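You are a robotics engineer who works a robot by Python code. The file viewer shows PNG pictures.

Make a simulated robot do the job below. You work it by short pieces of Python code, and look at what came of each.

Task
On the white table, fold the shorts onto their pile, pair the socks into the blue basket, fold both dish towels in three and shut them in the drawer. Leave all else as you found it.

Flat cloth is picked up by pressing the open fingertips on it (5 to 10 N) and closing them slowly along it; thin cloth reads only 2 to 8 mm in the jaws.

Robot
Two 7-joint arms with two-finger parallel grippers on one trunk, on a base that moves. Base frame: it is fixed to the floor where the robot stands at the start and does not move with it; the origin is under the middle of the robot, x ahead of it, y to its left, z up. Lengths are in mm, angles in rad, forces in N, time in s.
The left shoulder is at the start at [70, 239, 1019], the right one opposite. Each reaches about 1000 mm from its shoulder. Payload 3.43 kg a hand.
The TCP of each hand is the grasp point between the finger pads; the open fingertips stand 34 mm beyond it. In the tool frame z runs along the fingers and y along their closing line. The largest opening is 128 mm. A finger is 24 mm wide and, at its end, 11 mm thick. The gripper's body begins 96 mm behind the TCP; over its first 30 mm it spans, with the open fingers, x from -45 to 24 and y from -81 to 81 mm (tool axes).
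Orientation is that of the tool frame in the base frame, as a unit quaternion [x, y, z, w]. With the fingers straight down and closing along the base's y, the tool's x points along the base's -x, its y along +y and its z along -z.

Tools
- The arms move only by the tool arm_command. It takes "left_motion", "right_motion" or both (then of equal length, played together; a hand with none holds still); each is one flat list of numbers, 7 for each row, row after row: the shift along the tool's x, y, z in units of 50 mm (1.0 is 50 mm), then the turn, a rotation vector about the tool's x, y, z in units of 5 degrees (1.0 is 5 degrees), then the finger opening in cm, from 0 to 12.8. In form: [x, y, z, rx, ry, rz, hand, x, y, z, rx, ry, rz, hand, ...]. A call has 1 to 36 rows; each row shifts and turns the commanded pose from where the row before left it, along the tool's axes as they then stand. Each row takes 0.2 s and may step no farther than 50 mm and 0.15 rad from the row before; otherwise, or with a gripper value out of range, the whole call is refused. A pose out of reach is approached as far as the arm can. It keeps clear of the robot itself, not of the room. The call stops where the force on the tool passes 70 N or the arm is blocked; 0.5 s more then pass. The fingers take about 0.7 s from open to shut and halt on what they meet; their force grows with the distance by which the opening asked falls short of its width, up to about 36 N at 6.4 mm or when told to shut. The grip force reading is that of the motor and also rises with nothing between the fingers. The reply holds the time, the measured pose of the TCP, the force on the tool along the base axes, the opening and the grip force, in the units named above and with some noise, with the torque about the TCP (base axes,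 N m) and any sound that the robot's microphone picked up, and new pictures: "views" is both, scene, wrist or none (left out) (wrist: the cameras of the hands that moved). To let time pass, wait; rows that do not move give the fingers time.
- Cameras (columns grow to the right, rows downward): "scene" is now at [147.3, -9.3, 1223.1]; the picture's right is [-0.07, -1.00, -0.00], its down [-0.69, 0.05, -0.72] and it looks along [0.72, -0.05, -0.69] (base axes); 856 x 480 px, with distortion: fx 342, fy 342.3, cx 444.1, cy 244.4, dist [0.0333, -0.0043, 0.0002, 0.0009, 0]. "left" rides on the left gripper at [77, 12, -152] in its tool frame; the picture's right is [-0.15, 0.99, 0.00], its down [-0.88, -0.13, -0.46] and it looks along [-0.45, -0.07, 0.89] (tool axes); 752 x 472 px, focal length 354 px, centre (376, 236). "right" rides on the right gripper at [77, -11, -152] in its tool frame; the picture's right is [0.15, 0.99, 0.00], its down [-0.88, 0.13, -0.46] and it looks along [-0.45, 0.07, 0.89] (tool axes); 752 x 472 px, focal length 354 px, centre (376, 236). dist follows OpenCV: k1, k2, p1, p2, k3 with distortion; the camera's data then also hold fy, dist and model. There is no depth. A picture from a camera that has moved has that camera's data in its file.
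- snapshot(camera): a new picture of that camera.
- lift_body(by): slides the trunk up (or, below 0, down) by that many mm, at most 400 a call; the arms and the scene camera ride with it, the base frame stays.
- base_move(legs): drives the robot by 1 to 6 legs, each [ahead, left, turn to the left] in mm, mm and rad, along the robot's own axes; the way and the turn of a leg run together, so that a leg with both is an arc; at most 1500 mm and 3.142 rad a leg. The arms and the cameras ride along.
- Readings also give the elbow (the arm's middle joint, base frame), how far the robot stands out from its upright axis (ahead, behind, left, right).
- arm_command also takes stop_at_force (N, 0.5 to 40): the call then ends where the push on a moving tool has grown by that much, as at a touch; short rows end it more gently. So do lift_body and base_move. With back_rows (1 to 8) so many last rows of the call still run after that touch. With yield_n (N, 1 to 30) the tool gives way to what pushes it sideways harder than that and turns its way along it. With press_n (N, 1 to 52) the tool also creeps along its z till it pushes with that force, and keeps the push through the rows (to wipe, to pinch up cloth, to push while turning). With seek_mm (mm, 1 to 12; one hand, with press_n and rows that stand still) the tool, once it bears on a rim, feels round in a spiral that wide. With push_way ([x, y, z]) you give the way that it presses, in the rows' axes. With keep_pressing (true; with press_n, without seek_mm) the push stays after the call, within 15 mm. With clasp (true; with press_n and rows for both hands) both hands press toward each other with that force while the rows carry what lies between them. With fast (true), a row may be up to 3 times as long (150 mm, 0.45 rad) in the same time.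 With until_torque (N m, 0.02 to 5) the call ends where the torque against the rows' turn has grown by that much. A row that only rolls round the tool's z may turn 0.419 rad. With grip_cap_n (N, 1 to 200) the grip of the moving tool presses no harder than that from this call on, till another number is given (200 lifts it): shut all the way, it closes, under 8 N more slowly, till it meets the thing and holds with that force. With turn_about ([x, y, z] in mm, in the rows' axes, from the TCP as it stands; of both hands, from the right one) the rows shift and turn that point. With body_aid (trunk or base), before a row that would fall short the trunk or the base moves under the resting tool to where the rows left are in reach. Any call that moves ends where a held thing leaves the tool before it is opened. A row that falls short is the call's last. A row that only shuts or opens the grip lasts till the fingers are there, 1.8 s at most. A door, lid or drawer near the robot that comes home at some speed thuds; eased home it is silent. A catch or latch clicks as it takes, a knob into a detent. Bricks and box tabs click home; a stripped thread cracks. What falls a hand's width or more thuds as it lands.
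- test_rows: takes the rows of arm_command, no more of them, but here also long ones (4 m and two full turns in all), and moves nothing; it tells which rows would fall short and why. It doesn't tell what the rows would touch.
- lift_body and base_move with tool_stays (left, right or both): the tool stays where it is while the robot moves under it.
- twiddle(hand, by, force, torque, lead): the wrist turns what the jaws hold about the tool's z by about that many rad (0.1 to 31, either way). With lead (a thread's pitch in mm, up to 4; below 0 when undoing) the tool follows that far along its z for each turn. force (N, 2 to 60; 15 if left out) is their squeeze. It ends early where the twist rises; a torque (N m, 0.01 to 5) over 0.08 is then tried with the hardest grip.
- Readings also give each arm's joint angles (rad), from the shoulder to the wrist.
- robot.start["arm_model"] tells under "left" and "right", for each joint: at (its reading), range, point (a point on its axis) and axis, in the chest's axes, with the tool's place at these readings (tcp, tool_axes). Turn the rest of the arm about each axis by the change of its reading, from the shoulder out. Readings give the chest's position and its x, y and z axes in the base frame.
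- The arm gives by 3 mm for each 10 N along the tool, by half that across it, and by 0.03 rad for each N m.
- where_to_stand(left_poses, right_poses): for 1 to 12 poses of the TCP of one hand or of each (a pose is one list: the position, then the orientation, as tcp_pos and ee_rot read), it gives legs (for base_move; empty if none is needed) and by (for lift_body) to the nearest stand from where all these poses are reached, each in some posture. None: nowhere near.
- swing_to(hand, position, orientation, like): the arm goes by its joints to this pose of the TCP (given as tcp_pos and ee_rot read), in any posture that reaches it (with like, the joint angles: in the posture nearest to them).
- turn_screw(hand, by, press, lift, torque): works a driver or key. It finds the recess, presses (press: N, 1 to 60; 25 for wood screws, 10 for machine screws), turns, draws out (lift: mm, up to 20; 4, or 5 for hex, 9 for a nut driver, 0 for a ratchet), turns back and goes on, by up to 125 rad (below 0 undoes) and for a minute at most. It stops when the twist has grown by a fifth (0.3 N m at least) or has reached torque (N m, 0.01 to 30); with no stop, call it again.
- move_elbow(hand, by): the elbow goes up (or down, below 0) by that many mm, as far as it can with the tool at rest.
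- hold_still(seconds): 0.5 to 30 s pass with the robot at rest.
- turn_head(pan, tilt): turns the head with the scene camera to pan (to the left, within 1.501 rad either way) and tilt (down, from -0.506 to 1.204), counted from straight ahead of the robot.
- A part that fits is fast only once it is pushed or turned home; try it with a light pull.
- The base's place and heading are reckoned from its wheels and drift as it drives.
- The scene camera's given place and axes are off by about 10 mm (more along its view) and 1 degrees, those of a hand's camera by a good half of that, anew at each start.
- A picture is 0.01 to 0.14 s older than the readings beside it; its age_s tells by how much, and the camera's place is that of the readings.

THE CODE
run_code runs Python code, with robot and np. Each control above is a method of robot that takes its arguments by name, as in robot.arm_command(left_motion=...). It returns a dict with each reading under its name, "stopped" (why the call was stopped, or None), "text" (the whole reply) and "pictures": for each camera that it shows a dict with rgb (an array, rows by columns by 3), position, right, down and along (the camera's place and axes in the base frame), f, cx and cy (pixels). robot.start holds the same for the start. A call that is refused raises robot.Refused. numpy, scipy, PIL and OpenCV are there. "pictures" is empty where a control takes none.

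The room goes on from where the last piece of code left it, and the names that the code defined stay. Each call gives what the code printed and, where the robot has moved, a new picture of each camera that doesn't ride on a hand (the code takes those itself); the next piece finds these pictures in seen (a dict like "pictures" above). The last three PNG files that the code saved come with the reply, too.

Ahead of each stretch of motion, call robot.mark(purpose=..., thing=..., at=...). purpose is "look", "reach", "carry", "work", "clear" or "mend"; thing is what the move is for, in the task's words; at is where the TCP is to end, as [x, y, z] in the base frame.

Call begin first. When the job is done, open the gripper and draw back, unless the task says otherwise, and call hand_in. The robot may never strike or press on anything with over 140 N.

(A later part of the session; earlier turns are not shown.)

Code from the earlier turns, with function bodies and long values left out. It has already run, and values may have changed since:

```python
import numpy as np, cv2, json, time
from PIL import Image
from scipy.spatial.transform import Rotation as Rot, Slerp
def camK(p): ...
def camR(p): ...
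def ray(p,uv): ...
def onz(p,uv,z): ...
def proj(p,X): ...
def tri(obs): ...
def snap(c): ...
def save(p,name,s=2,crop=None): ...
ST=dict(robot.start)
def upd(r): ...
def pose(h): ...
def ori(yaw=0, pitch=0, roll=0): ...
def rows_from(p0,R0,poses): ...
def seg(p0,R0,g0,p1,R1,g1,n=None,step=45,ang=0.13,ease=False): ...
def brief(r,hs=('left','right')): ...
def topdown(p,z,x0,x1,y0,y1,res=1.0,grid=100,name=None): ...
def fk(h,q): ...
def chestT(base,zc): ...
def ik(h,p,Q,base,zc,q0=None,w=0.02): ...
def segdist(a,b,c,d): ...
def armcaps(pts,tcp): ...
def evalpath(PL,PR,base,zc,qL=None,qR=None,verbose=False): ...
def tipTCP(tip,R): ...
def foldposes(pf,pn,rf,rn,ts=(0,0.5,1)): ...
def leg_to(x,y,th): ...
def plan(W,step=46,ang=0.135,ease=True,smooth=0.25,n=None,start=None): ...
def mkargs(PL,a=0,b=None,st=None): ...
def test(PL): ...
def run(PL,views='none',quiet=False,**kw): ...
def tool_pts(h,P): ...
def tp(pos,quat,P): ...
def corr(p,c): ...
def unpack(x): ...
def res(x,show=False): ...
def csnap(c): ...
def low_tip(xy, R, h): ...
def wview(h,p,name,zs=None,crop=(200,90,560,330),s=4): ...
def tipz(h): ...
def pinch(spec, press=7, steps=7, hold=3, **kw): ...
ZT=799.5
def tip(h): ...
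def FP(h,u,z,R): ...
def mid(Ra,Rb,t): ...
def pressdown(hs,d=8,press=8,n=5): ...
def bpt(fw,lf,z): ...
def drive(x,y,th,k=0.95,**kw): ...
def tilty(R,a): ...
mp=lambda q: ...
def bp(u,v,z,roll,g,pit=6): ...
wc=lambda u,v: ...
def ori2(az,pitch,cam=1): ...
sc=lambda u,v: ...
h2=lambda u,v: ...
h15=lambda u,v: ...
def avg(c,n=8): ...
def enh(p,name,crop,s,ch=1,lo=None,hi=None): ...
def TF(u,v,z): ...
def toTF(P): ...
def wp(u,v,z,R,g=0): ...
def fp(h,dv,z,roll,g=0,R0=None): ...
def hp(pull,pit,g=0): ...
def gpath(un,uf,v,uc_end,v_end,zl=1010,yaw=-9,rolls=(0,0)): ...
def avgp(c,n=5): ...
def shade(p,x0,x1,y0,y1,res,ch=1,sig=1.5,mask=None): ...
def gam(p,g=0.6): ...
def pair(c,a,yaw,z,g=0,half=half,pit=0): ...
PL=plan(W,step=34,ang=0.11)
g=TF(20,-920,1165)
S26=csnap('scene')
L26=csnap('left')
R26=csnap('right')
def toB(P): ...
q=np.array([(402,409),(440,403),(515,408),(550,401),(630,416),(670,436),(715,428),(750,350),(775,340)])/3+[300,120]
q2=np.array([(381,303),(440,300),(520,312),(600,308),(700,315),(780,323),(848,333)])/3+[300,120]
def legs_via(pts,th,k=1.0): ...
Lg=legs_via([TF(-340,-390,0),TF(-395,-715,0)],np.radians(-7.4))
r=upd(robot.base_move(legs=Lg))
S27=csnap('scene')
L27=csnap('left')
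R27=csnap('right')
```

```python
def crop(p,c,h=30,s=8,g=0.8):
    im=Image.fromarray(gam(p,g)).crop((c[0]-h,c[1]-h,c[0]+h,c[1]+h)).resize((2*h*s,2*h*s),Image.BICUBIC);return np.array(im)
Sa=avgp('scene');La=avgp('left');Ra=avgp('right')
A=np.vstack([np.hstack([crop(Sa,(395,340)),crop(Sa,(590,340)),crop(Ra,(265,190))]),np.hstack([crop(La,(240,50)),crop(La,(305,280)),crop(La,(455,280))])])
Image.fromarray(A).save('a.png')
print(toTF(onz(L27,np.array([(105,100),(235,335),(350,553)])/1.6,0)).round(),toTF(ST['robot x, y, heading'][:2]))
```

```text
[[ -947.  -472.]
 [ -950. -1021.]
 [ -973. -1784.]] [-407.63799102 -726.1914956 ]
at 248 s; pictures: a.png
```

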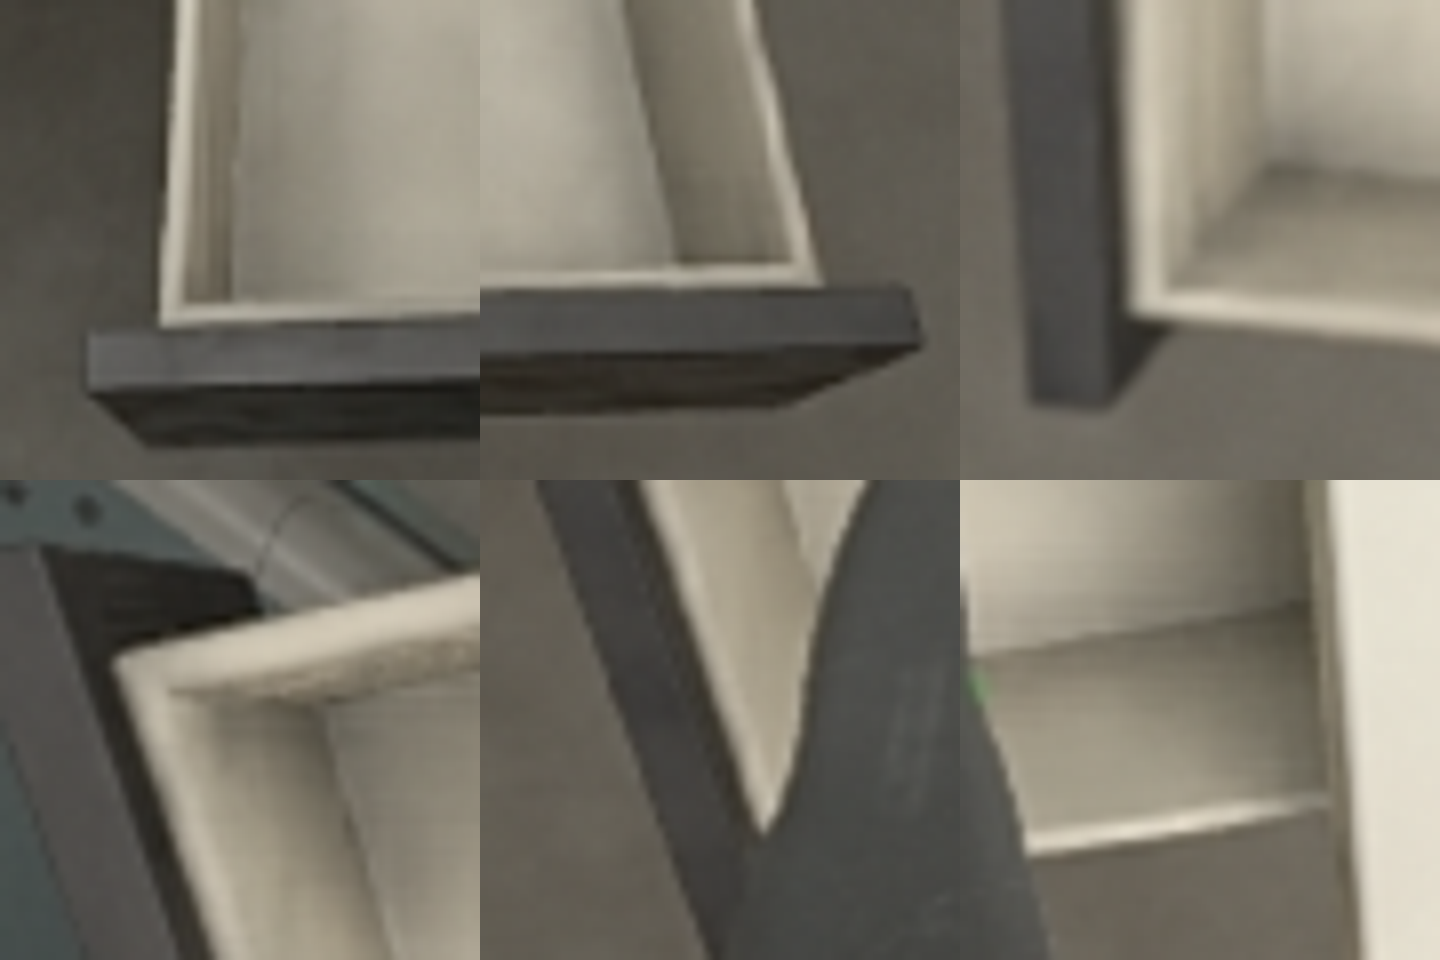

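```python
A1,e=tri([(Sa,(387.4,347.4)),(La,(230.5,46.1))]);print('top NL',A1,e,toTF(A1))
A2,e=tri([(Sa,(598.9,342.4)),(Ra,(260.75,195.75))]);print('top NR',A2,e,toTF(A2))
F1,e=tri([(Sa,(375.5,351.4)),(La,(214.75,28))]);print('panel L',F1,e,toTF(F1))
F2,e=tri([(Sa,(613,345.5)),(Ra,(253.25,210.1))]);print('panel R',F2,e,toTF(F2))
for z in (650,660,670,680,690):
    print(z,toTF(onz(La,(250.5,48),z)).round(1),toTF(onz(Ra,(272.6,180.5),z)).round(1), toTF(onz(Sa,(393.6,346),z)).round(1),toTF(onz(Sa,(583.8,342),z)).round(1),toTF(onz(La,(446,268),z)).round(1))
print('edge',toTF(onz(La,np.array([(731,2),(748,280),(762,505)])/1.6,ZT)).round(1),toTF(onz(Ra,np.array([(789,2),(698,447)])/1.6,ZT)).round(1),toTF(onz(Sa,np.array([(160,415),(700,404),(1113,393)])/1.8,ZT)).round(1))
print(toTF(tip('left')),toTF(tip('right')))
```

```text
top NL [ 299.1 -199.3  758. ] [0.6 0.6] [-112.31352609 -602.478358  ]
top NR [ 230.7 -675.5  759.4] [0.3 0.3] [ -122.16950153 -1083.4646985 ]
panel L [ 293.  -174.   766.9] [1.2 1.2] [-121.451352   -578.11034336]
panel R [ 217.8 -696.7  771.7] [0.7 0.7] [ -132.38971681 -1106.07879144]
650 [-119.3 -603.9] [ -132.3 -1094.1] [ -87.9 -600.9] [  -99.  -1093.6] [  149.  -1106.3]
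660 [-116.2 -604.6] [ -129.5 -1090.6] [ -89.9 -602.3] [ -101.  -1089.5] [  148.1 -1099.5]
670 [-113.1 -605.2] [ -126.7 -1087.1] [ -91.9 -603.7] [ -102.9 -1085.5] [  147.2 -1092.6]
680 [-110.  -605.9] [ -123.8 -1083.6] [ -94.  -605.1] [ -104.8 -1081.5] [  146.3 -1085.7]
690 [-106.9 -606.6] [ -121. -1080.] [ -96.  -606.5] [ -106.7 -1077.5] [  145.4 -1078.9]
edge [[  193.9  -618.6]
 [  187.   -842.9]
 [  178.8 -1121.7]] [[  186.4  -790.5]
 [  183.9 -1195.2]] [[  205.8   145.3]
 [  189.5  -602.1]
 [  179.2 -1195.2]]
[  72.27770527 -722.26127506] [  62.76334047 -944.13666458]
at 248 s; pictures: none, as the robot has not moved
```

```python
DO=(A1+A2)[:2]/2;DY=-8.2;ZD=677.
def DF(a,b,h=0):
    t=np.radians(DY);return np.array([DO[0]+a*np.cos(t)-b*np.sin(t),DO[1]+a*np.sin(t)+b*np.cos(t),ZD+h])
def toDF(P):
    t=np.radians(DY);P=np.array(P,float);d=P[...,:2]-DO
    return np.stack([d[...,0]*np.cos(t)+d[...,1]*np.sin(t),-d[...,0]*np.sin(t)+d[...,1]*np.cos(t),P[...,2]-ZD],-1)
print(toDF(tip('left')),toDF(tip('right')))
BL,BR=126,126-222.5
def dpath(pts):
    W={'left':[],'right':[]}
    for a,h,pit,g in pts:
        R=ori2(DY-1,pit,1)
        W['left'].append((tipTCP(DF(a,BL,h),R),R,g));W['right'].append((tipTCP(DF(a,BR,h),R),R,g))
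    return W
P1=[(70,350,0,0),(48,316,0,0),(62,296,0,0),(100,278,0,0),(180,256,0,0),(250,236,0,0),(277,198,0,0),(283,158,0,0)]
P2=[(255,148,3,0),(208,100,10,0),(165,48,19,0),(141,17,24,0)]
PL=plan(dpath(P1),step=24,smooth=0.15)
print(evalpath([(a,b) for a,b,c in PL['left']],[(a,b) for a,b,c in PL['right']],ST['robot x, y, heading'],1372))
ok=test(PL)
test(plan(dpath(P1+P2),step=30))
```

```text
[186.94968957 124.6527705  458.5006809 ] [182.084019   -97.37321191 457.80033993]
(np.float64(19.3), 220)
test(23 rows): right hand would fall short: row 8 (row 8: joint 4 at its end (1 is at the shoulder); short by 19.0 mm and 0.0 rad; another posture of the arm reaches the last pose; with body_aid the robot looks for a place from which the rows are in reach)
test(26 rows): right hand would fall short: row 7, 26 (row 7: joint 4 at its end (1 is at the shoulder); short by 27.0 mm and 0.0 rad; another posture of the arm reaches the last pose; with body_aid the robot looks for a place from which the rows are in reach)
at 248 s; pictures: scene
```

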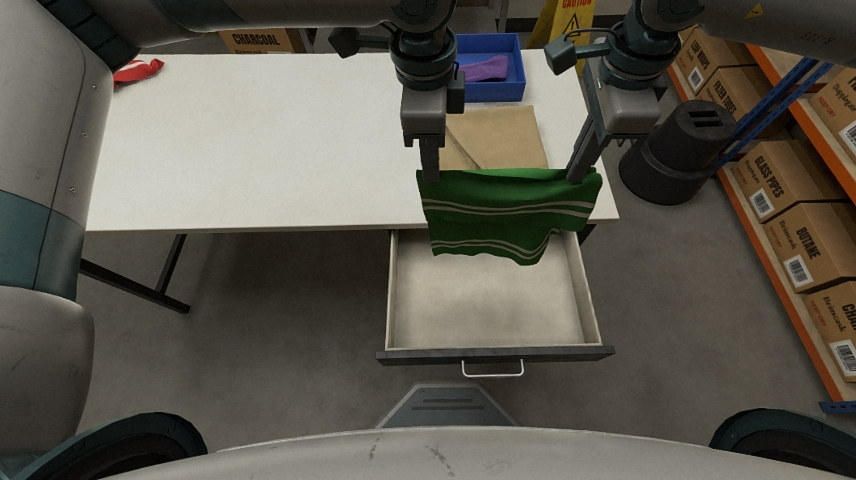

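```python
P1=[(75,350,-7,0),(52,316,-10,0),(66,296,-10,0),(100,278,-10,0),(180,256,-10,0),(250,236,-7,0),(277,198,-3,0),(283,158,0,0)]
for pe in (24,20,16):
    P2=[(255,148,3,0),(208,100,10,0),(165,48,pe*0.8,0),(141,17,pe,0)]
    PLa=plan(dpath(P1+P2),step=30);test(PLa)
print(evalpath([(a,b) for a,b,c in PLa['left']],[(a,b) for a,b,c in PLa['right']],ST['robot x, y, heading'],1372,verbose=True))
```

```text
test(25 rows): right hand would fall short: row 24, 25 (row 24: joint 5 at its end (1 is at the shoulder); short by 10.0 mm and 0.017 rad; another posture of the arm reaches the last pose; with body_aid the robot looks for a place from which the rows are in reach)
test(25 rows): right hand would fall short: row 25 (row 25: joint 5 at its end (1 is at the shoulder); short by 3.0 mm and 0.0 rad; another posture of the arm reaches the last pose; with body_aid the robot looks for a place from which the rows are in reach)
test(25 rows): every row is in reach
0 0 221 [ 1.56  0.35 -1.49  2.04  1.61 -1.64  0.09] [ 521.   -8. 1369.] [ 1.45  0.81 -1.36  2.23 -1.55  1.72 -0.12] [ 290. -864. 1344.]
0 0 221 [ 1.52  0.35 -1.52  2.08  1.59 -1.62  0.14] [ 520.   -9. 1354.] [ 1.41  0.82 -1.38  2.27 -1.57  1.7  -0.1 ] [ 284. -867. 1331.]
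0 0 221 [ 1.48  0.34 -1.54  2.13  1.57 -1.61  0.19] [ 520.   -9. 1338.] [ 1.37  0.83 -1.4   2.32 -1.59  1.68 -0.07] [ 279. -870. 1318.]
0 0 222 [ 1.44  0.34 -1.56  2.16  1.54 -1.59  0.24] [ 518.  -11. 1321.] [ 1.33  0.84 -1.42  2.35 -1.62  1.67 -0.05] [ 273. -871. 1304.]
0 0 222 [ 1.4   0.33 -1.59  2.2   1.5  -1.58  0.28] [ 515.  -13. 1302.] [ 1.28  0.85 -1.44  2.39 -1.66  1.65 -0.03] [ 267. -873. 1290.]
0 0 222 [ 1.35  0.33 -1.62  2.21  1.47 -1.56  0.31] [ 512.  -14. 1282.] [ 1.23  0.85 -1.47  2.4  -1.7   1.63 -0.02] [ 261. -873. 1274.]
0 0 222 [ 1.31  0.33 -1.64  2.19  1.45 -1.54  0.28] [ 507.  -12. 1263.] [ 1.18  0.85 -1.49  2.37 -1.73  1.61 -0.05] [ 256. -872. 1260.]
0 0 222 [ 1.27  0.34 -1.65  2.14  1.41 -1.54  0.23] [ 502.   -8. 1247.] [ 1.15  0.84 -1.51  2.32 -1.77  1.59 -0.09] [ 255. -869. 1250.]
0 0 222 [ 1.26  0.35 -1.66  2.06  1.4  -1.52  0.15] [ 501.   -5. 1245.] [ 1.14  0.82 -1.51  2.24 -1.78  1.57 -0.16] [ 259. -864. 1245.]
0 0 222 [ 1.26  0.35 -1.66  1.98  1.4  -1.5   0.06] [ 501.   -5. 1244.] [ 1.14  0.8  -1.51  2.14 -1.78  1.56 -0.23] [ 267. -858. 1243.]
0 0 222 [ 1.26  0.34 -1.66  1.89  1.41 -1.49 -0.02] [ 501.   -7. 1245.] [ 1.15  0.77 -1.5   2.05 -1.77  1.55 -0.3 ] [ 275. -851. 1241.]
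0 0 222 [ 1.26  0.33 -1.65  1.79  1.42 -1.48 -0.1 ] [ 502.  -11. 1245.] [ 1.15  0.74 -1.5   1.95 -1.77  1.55 -0.36] [ 285. -842. 1239.]
0 0 222 [ 1.26  0.32 -1.65  1.71  1.41 -1.47 -0.17] [ 502.  -17. 1245.] [ 1.16  0.72 -1.5   1.86 -1.79  1.53 -0.42] [ 293. -834. 1238.]
0 0 222 [ 1.26  0.3  -1.66  1.63  1.39 -1.44 -0.24] [ 502.  -23. 1244.] [ 1.16  0.69 -1.5   1.78 -1.8   1.5  -0.47] [ 302. -824. 1235.]
0 0 222 [ 1.25  0.29 -1.67  1.56  1.35 -1.41 -0.28] [ 501.  -30. 1238.] [ 1.14  0.66 -1.51  1.71 -1.85  1.46 -0.51] [ 306. -817. 1228.]
0 0 222 [ 1.22  0.28 -1.69  1.51  1.29 -1.36 -0.29] [ 497.  -34. 1226.] [ 1.13  0.65 -1.55  1.67 -1.9   1.39 -0.52] [ 308. -811. 1222.]
0 0 222 [ 1.19  0.27 -1.71  1.5   1.22 -1.32 -0.28] [ 492.  -35. 1211.] [ 1.1   0.64 -1.57  1.65 -1.97  1.33 -0.51] [ 304. -809. 1209.]
0 0 222 [ 1.16  0.28 -1.73  1.55  1.13 -1.3  -0.21] [ 486.  -30. 1199.] [ 1.06  0.66 -1.58  1.7  -2.06  1.29 -0.45] [ 292. -814. 1198.]
0 0 222 [ 1.12  0.3  -1.76  1.63  1.02 -1.29 -0.11] [ 479.  -23. 1185.] [ 1.01  0.69 -1.6   1.78 -2.17  1.27 -0.37] [ 276. -821. 1187.]
0 0 222 [ 1.08  0.3  -1.8   1.69  0.9  -1.28 -0.02] [ 470.  -19. 1169.] [ 0.95  0.71 -1.62  1.84 -2.29  1.24 -0.29] [ 260. -825. 1173.]
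0 0 222 [ 1.03  0.3  -1.83  1.72  0.79 -1.28  0.05] [ 460.  -17. 1151.] [ 0.9   0.72 -1.64  1.87 -2.41  1.22 -0.23] [ 245. -827. 1158.]
0 0 222 [ 0.98  0.3  -1.85  1.72  0.71 -1.28  0.1 ] [ 449.  -17. 1134.] [ 0.84  0.72 -1.66  1.88 -2.5   1.19 -0.18] [ 233. -825. 1143.]
0 0 222 [ 0.94  0.29 -1.88  1.72  0.63 -1.27  0.14] [ 437.  -17. 1117.] [ 0.79  0.72 -1.67  1.88 -2.59  1.17 -0.14] [ 220. -823. 1129.]
0 0 222 [ 0.88  0.28 -1.91  1.71  0.52 -1.27  0.2 ] [ 422.  -18. 1098.] [ 0.72  0.71 -1.68  1.87 -2.71  1.15 -0.09] [ 204. -820. 1113.]
0 0 222 [ 0.86  0.28 -1.92  1.71  0.47 -1.28  0.22] [ 415.  -18. 1089.] [ 0.69  0.71 -1.69  1.86 -2.77  1.14 -0.06] [ 197. -818. 1106.]
(np.float64(0.0), 221)
at 248 s; pictures: scene
```

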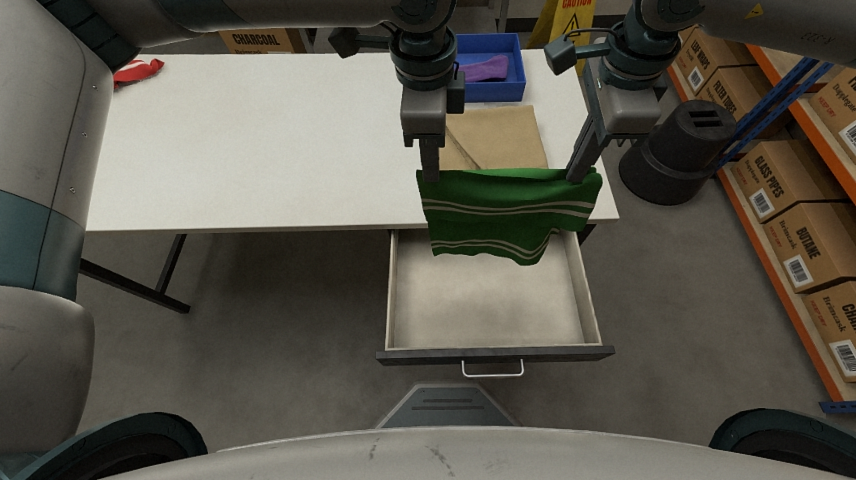

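```python
PL=plan(dpath(P1),step=24,smooth=0.15)
if test(PL):
    robot.mark(purpose='work',thing='green dish towel',at=[float(x) for x in PL['right'][-1][0]])
    run(PL)
    S28=csnap('scene');L28=csnap('left');R28=csnap('right')
    save(gam(S28,0.8),'s.png',5,(370,180,630,370));save(L28,'l.png',1.6);save(R28,'r.png',1.6)
```

```text
test(22 rows): every row is in reach
t 253.7 stopped: None
  left [563.4, -352.8, 868.8] zdir [-0.  0. -1.] ydir [ 0.99 -0.16 -0.  ] F [0.6, -0.1, 0.5] open 2.2 gf 35.5 elb [495.0, -36.0, 1212.0]
  right [532.3, -571.3, 869.3] zdir [-0.   -0.01 -1.  ] ydir [ 0.99 -0.16 -0.  ] F [1.1, 0.3, 0.3] open 2.2 gf 36.0 elb [307.0, -807.0, 1202.0]
at 254 s; pictures: scene, s.png, l.png, r.png
```

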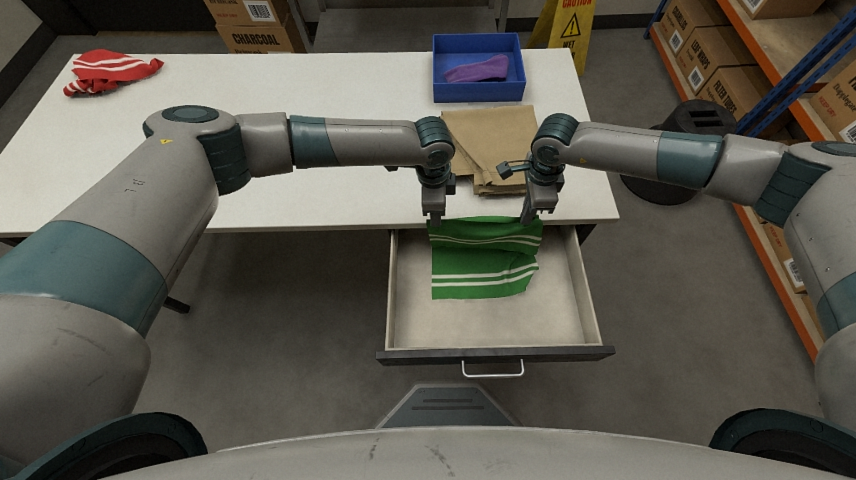

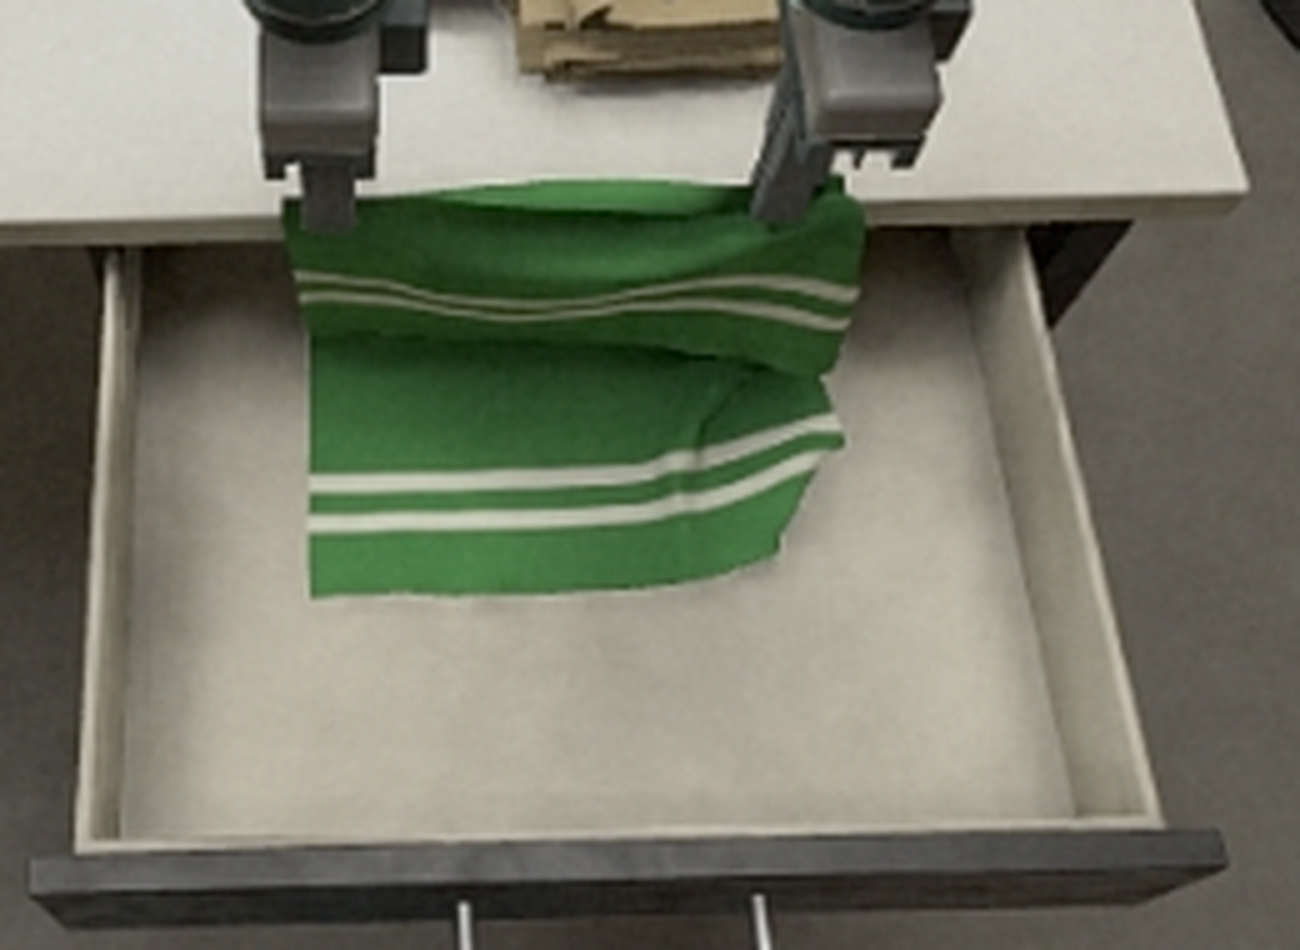

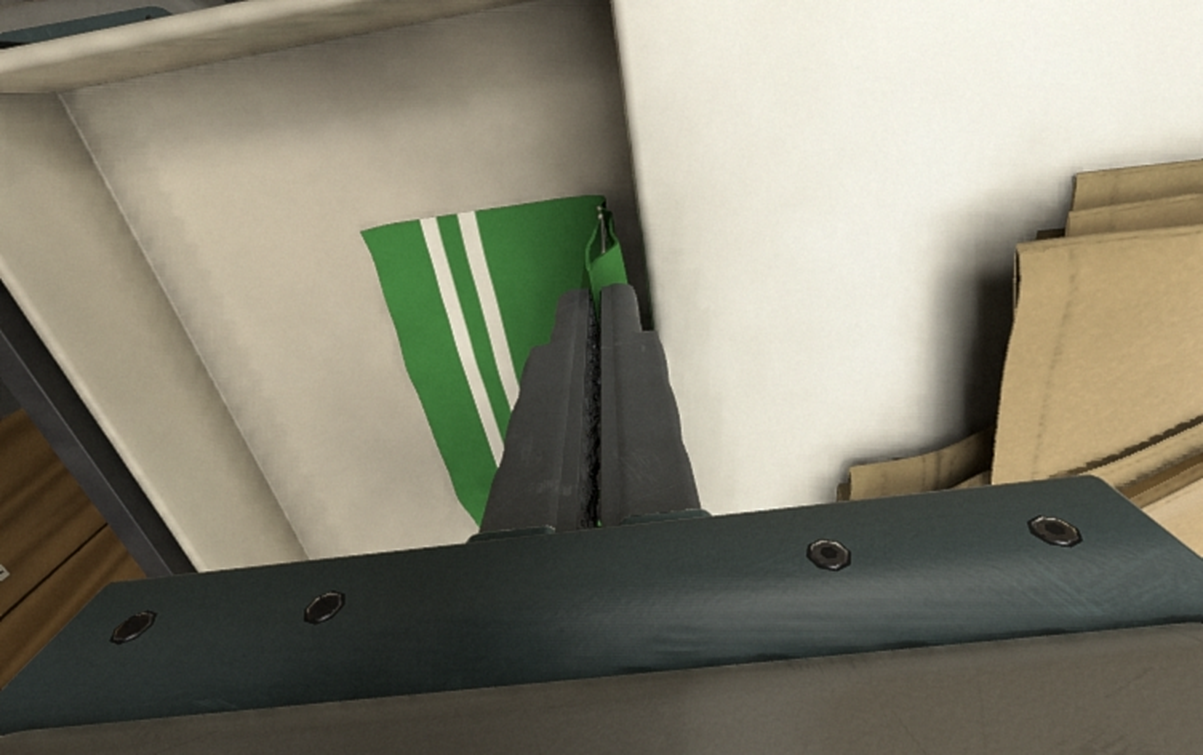

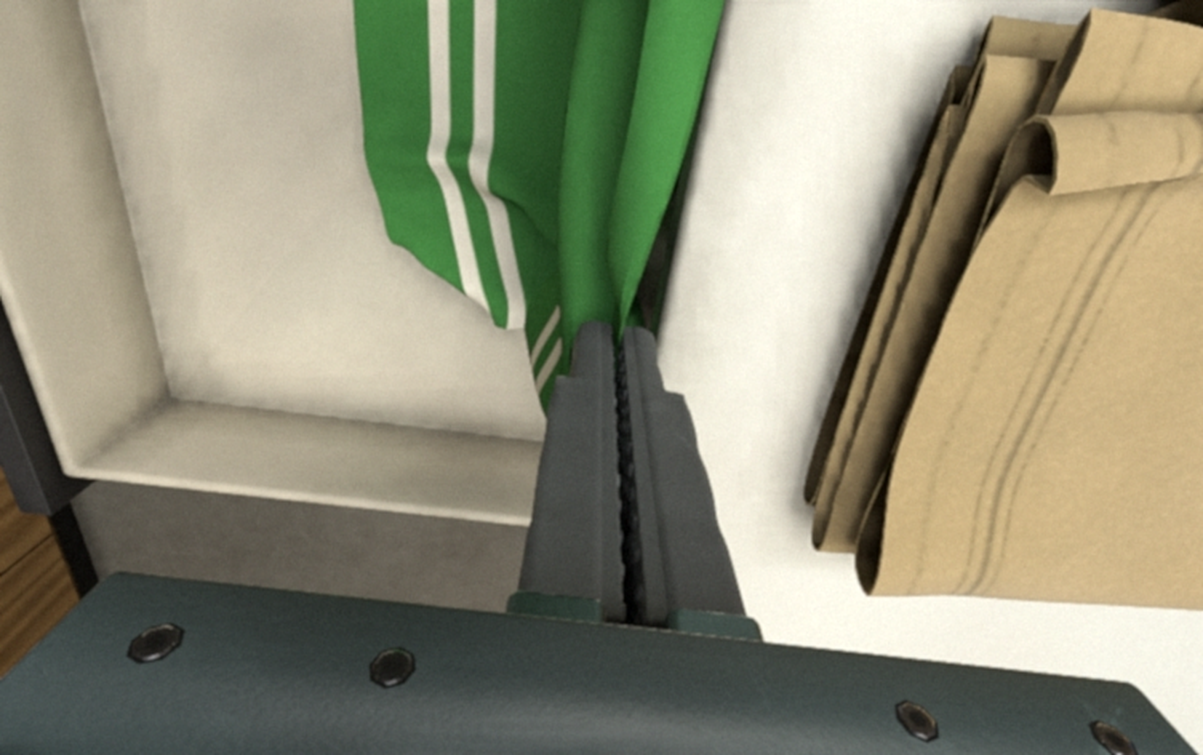

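```python
q=np.array([(311,599),(560,594),(690,582),(780,548),(845,447),(822,380)])/5+[370,180]-0.4
print(toDF(onz(S28,q,ZD+2)).round())
print(tri([(S28,q[0]),(L28,np.array((361,231))/1.6))]),tri([(S28,q[3]),(R28,np.array((390,241))/1.6))]),tri([(S28,q[4]),(R28,np.array((500,328))/1.6))]))
print(toDF(tri([(S28,q[0]),(L28,np.array((361,231))/1.6))])[0]))
print(toDF(onz(R28,np.array([(390,241),(500,328),(523,328),(168,398)])/1.6,ZD)).round(),toDF(onz(L28,np.array([(361,231),(60,95)])/1.6,ZD)).round())
```

```text
Traceback (most recent call last):
  File "code104", line 3
    print(tri([(S28,q[0]),(L28,np.array((361,231))/1.6))]),tri([(S28,q[3]),(R28,np.array((390,241))/1.6))]),tri([(S28,q[4]),(R28,np.array((500,328))/1.6))]))
                                                       ^
SyntaxError: closing parenthesis ')' does not match opening parenthesis '['
at 254 s; pictures: none, as the robot has not moved
```

```python
q=np.array([(311,599),(560,594),(690,582),(780,548),(845,447),(822,380)])/5+[370,180]-0.4
print(toDF(onz(S28,q,ZD+2)).round())
for i,p,uv in [(0,L28,(361,231)),(3,R28,(390,241)),(4,R28,(500,328))]:
    X,e=tri([(S28,q[i]),(p,np.array(uv)/1.6)]);print(toDF(X).round(1),e)
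print(toDF(onz(R28,np.array([(390,241),(500,328),(523,328),(168,398)])/1.6,ZD)).round(),toDF(onz(L28,np.array([(361,231),(60,95)])/1.6,ZD)).round())
```

```text
[[ 137.  142.    2.]
 [ 137.    8.    2.]
 [ 142.  -62.    2.]
 [ 160. -112.    2.]
 [ 218. -157.    2.]
 [ 260. -150.    2.]]
[138.5 141.6  -2. ] [0.3 0.3]
[ 157.2 -109.6    8.4] [1.2 1.2]
[ 221.2 -159.1   -5.4] [0.2 0.2]
[[ 154. -111.    0.]
 [ 222. -157.    0.]
 [ 237. -155.    0.]
 [   1. -240.    0.]] [[140. 142.   0.]
 [  5. 237.   0.]]
at 254 s; pictures: none, as the robot has not moved
```

```python
ZD=675.5
def dpath(pts):
    W={'left':[],'right':[]}
    for a,h,pit,g,db in pts:
        R=ori2(DY-1,pit,1)
        W['left'].append((tipTCP(DF(a,BL+db,h),R),R,g));W['right'].append((tipTCP(DF(a,BR+db,h),R),R,g))
    return W
PL=plan(dpath([(262,205,-3,0,0),(238,240,-6,0,8),(246,242,-6,0,45),(262,236,-6,0,86)]),step=18,smooth=0.15)
if test(PL):
    robot.mark(purpose='mend',thing='green dish towel',at=[float(x) for x in PL['right'][-1][0]])
    run(PL)
    S29=csnap('scene');L29=csnap('left');R29=csnap('right')
    save(gam(S29,0.8),'s.png',5,(370,180,630,370));save(R29,'r.png',1.6)
```

```text
test(11 rows): every row is in reach
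t 257.2 stopped: None
  left [558.0, -265.0, 945.0] zdir [-0.09  0.01 -1.  ] ydir [ 0.98 -0.16 -0.09] F [0.0, -0.8, -1.2] open 2.2 gf 36.3 elb [494.0, 53.0, 1257.0]
  right [525.6, -485.3, 946.0] zdir [-0.1   0.02 -1.  ] ydir [ 0.98 -0.16 -0.1 ] F [1.3, 0.0, 0.1] open 2.2 gf 36.1 elb [352.0, -765.0, 1225.0]
at 257 s; pictures: scene, s.png, r.png
```

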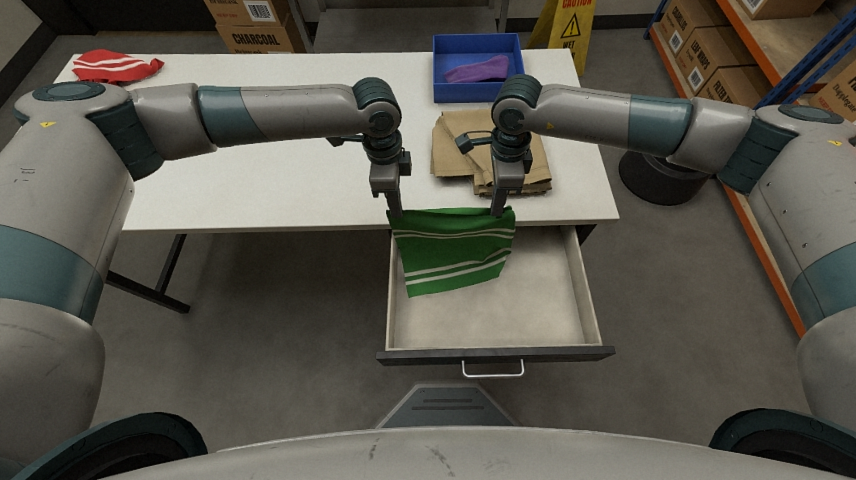

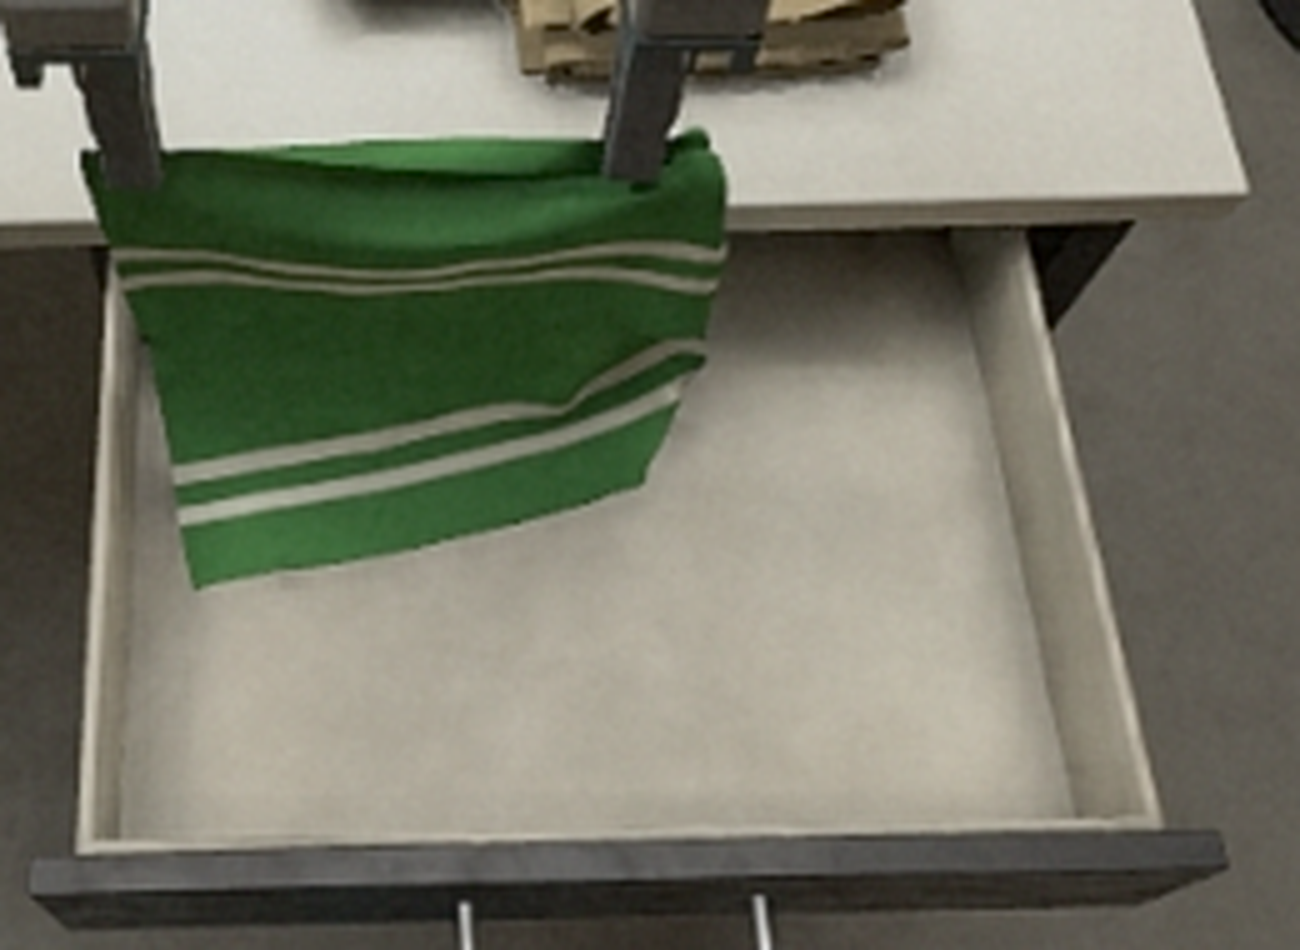

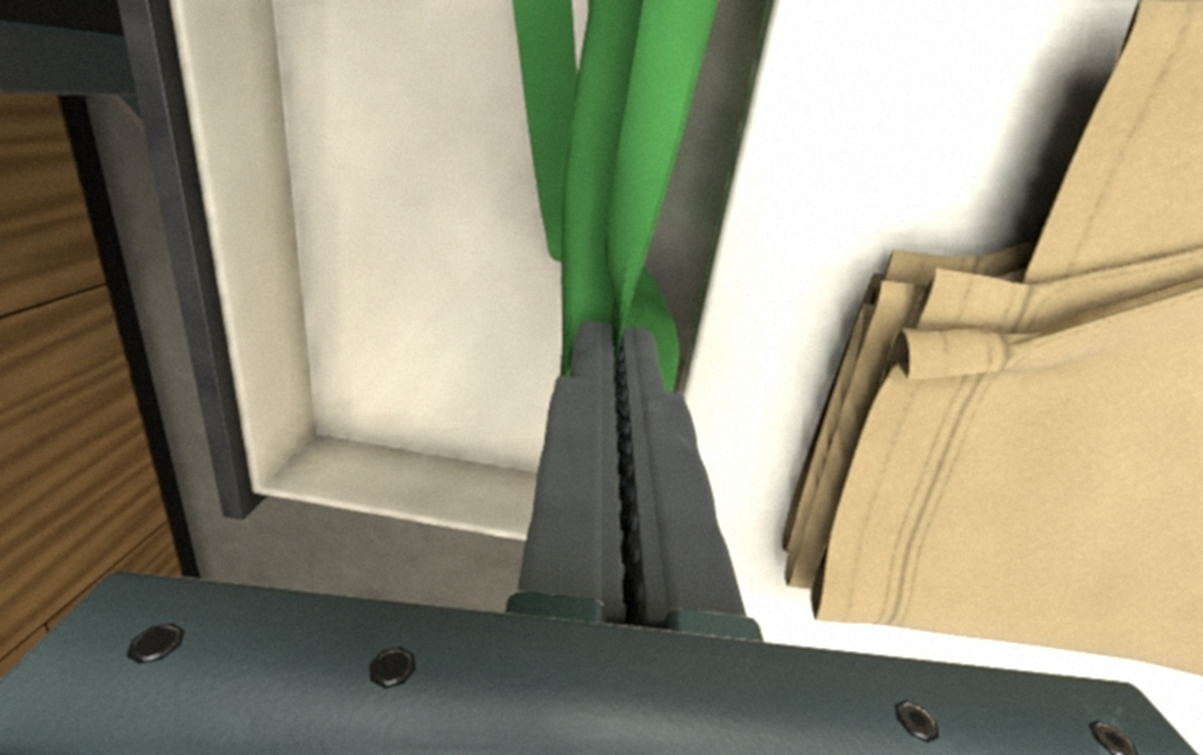

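```python
SEP=222.5
def dpath2(pts):
    # a,h,pit,g,db,dh(right lower),yawR
    W={'left':[],'right':[]}
    for a,h,pit,g,db,dh,yr in pts:
        rl=np.degrees(np.arcsin(dh/SEP));w=np.sqrt(SEP**2-dh**2)
        ax=np.array([np.cos(np.radians(DY)),np.sin(np.radians(DY)),0])
        Q=Rot.from_rotvec(ax*np.radians(rl))
        Rl=Q*ori2(DY-1,pit,1);Rr=Q*ori2(DY-1+yr,pit,1)
        W['left'].append((tipTCP(DF(a,BL+db,h),Rl),Rl,g));W['right'].append((tipTCP(DF(a,BL+db-w,h-dh),Rr),Rr,g))
    return W
PL=plan(dpath2([(215,290,-7,0,65,8,-6),(150,345,-9,0,30,20,-15),(80,345,-11,0,10,28,-22)]),step=26,smooth=0.15)
print(evalpath([(a,b) for a,b,c in PL['left']],[(a,b) for a,b,c in PL['right']],ST['robot x, y, heading'],1372))
if test(PL):
    robot.mark(purpose='mend',thing='green dish towel',at=[float(x) for x in PL['right'][-1][0]])
    run(PL)
    S30=csnap('scene');L30=csnap('left');R30=csnap('right')
    save(gam(S30,0.7),'s.png',5,(370,180,630,370));save(R30,'r.png',1.6);save(L30,'l.png',1.6)
```

```text
(np.float64(0.0), 223)
test(11 rows): every row is in reach
t 259.9 stopped: None
  left [369.9, -320.2, 1054.8] zdir [-0.18  0.16 -0.97] ydir [ 0.97 -0.14 -0.2 ] F [0.2, -1.3, -0.2] open 2.2 gf 36.3 elb [519.0, -35.0, 1300.0]
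  right [336.6, -542.5, 1025.3] zdir [-0.15  0.22 -0.96] ydir [ 0.85 -0.48 -0.24] F [1.6, 1.5, 0.3] open 2.2 gf 36.5 elb [220.0, -898.0, 1254.0]
at 262 s; pictures: scene, s.png, r.png, l.png
```

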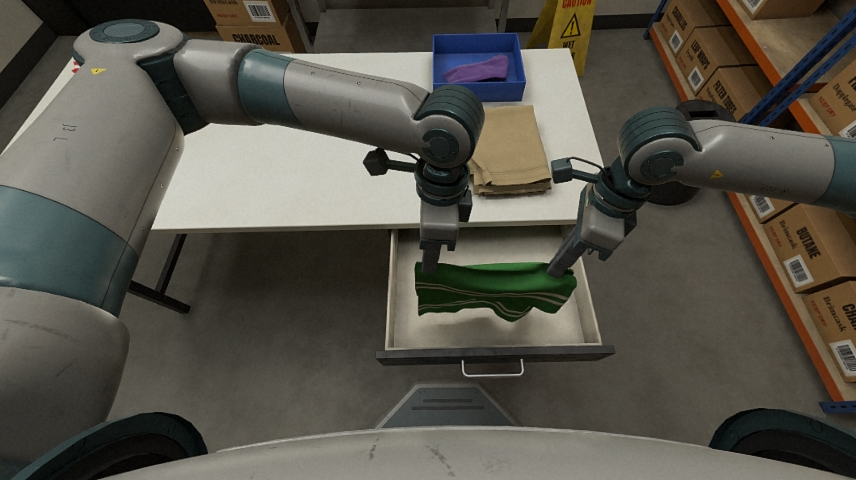

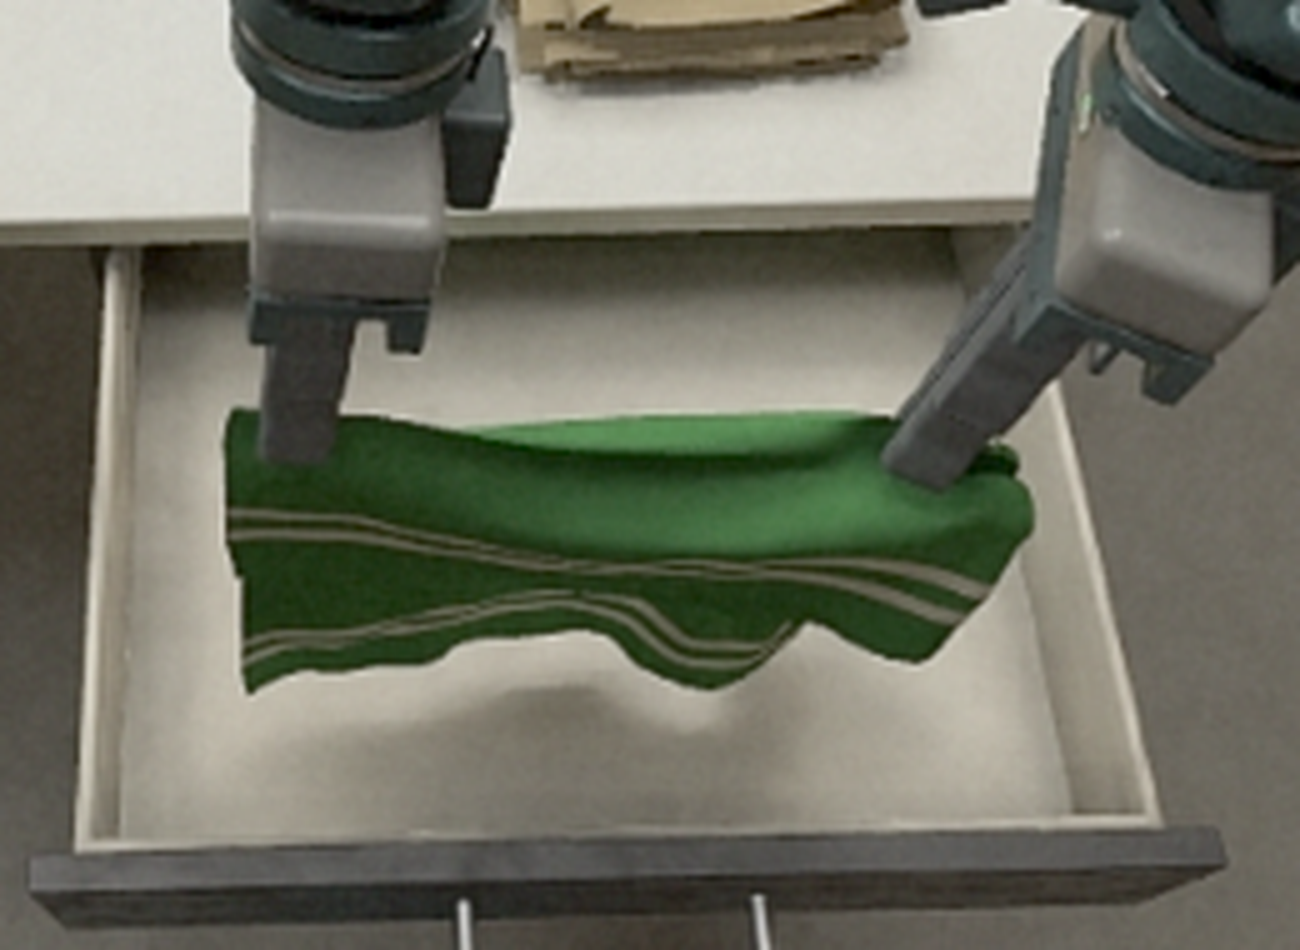

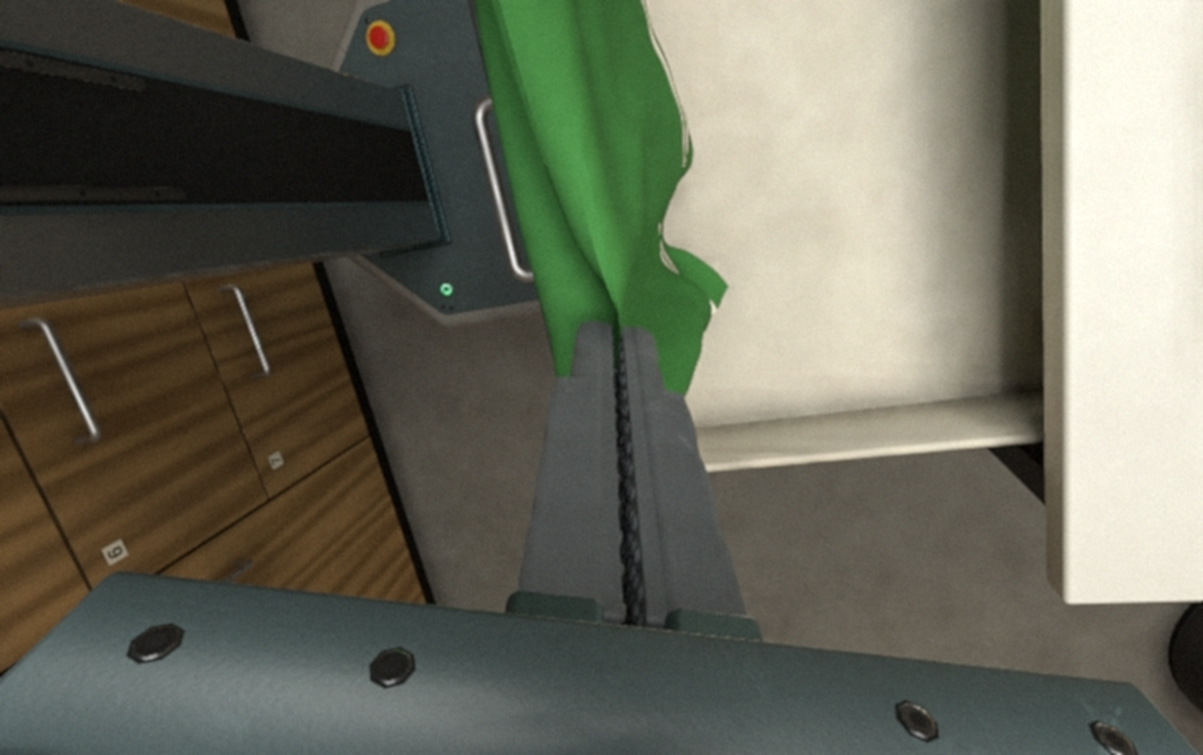

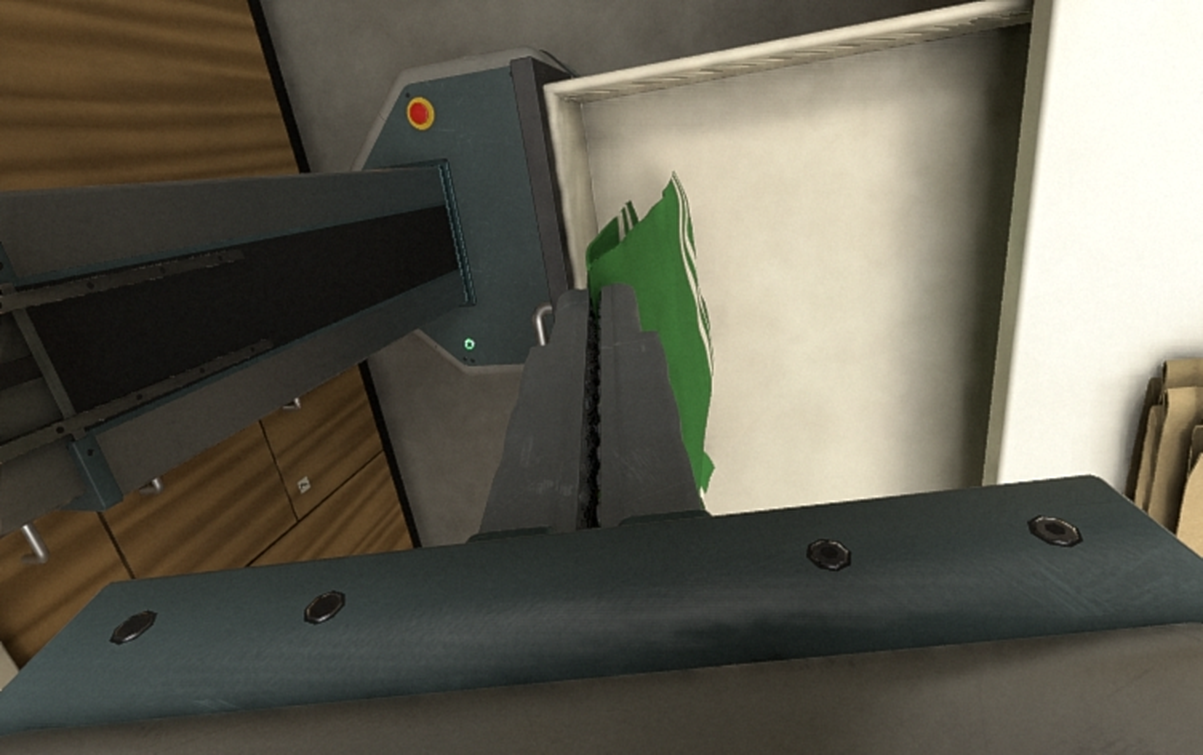

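```python
X,e=tri([(R30,np.array((727,287))/1.6),(L30,np.array((714,467))/1.6)]);print('corner',toDF(X).round(),e)
X,e=tri([(S30,np.array((249,692))/5+[370,180]-0.4),(L30,np.array((674,171))/1.6)]);print('left corner',toDF(X).round(),e)
X,e=tri([(S30,np.array((712,688))/5+[370,180]-0.4),(R30,np.array((661,240))/1.6)]);print('bulge',toDF(X).round(),e)
print(toDF(onz(S30,np.array([(249,692),(430,662),(590,632),(712,688),(770,650)])/5+[370,180]-0.4,ZD+28)).round())
print(toDF(onz(R30,np.array([(650,30),(690,150),(661,240),(690,253),(727,287),(718,307)])/1.6,ZD+28)).round())
print(toDF(tip('left')),toDF(tip('right')))
save(gam(avgp('right'),0.8),'r.png',7,(370,60,490,250))
```

```text
corner [ 100. -109.   31.] [9.6 9.6]
left corner [ 78. 172.  37.] [0.6 0.6]
bulge [ 68. -59.  55.] [2.9 2.9]
[[ 80. 173.  28.]
 [ 94.  80.  28.]
 [107.  -3.  28.]
 [ 77. -62.  28.]
 [ 96. -94.  28.]]
[[  83.   87.   28.]
 [  98.   -1.   28.]
 [  64.  -63.   28.]
 [  85.  -78.   28.]
 [ 110. -110.   28.]
 [ 100. -125.   28.]]
[ 80.55455448 135.37056487 346.24847151] [ 79.97396057 -86.93316889 317.0423947 ]
at 263 s; pictures: r.png
```

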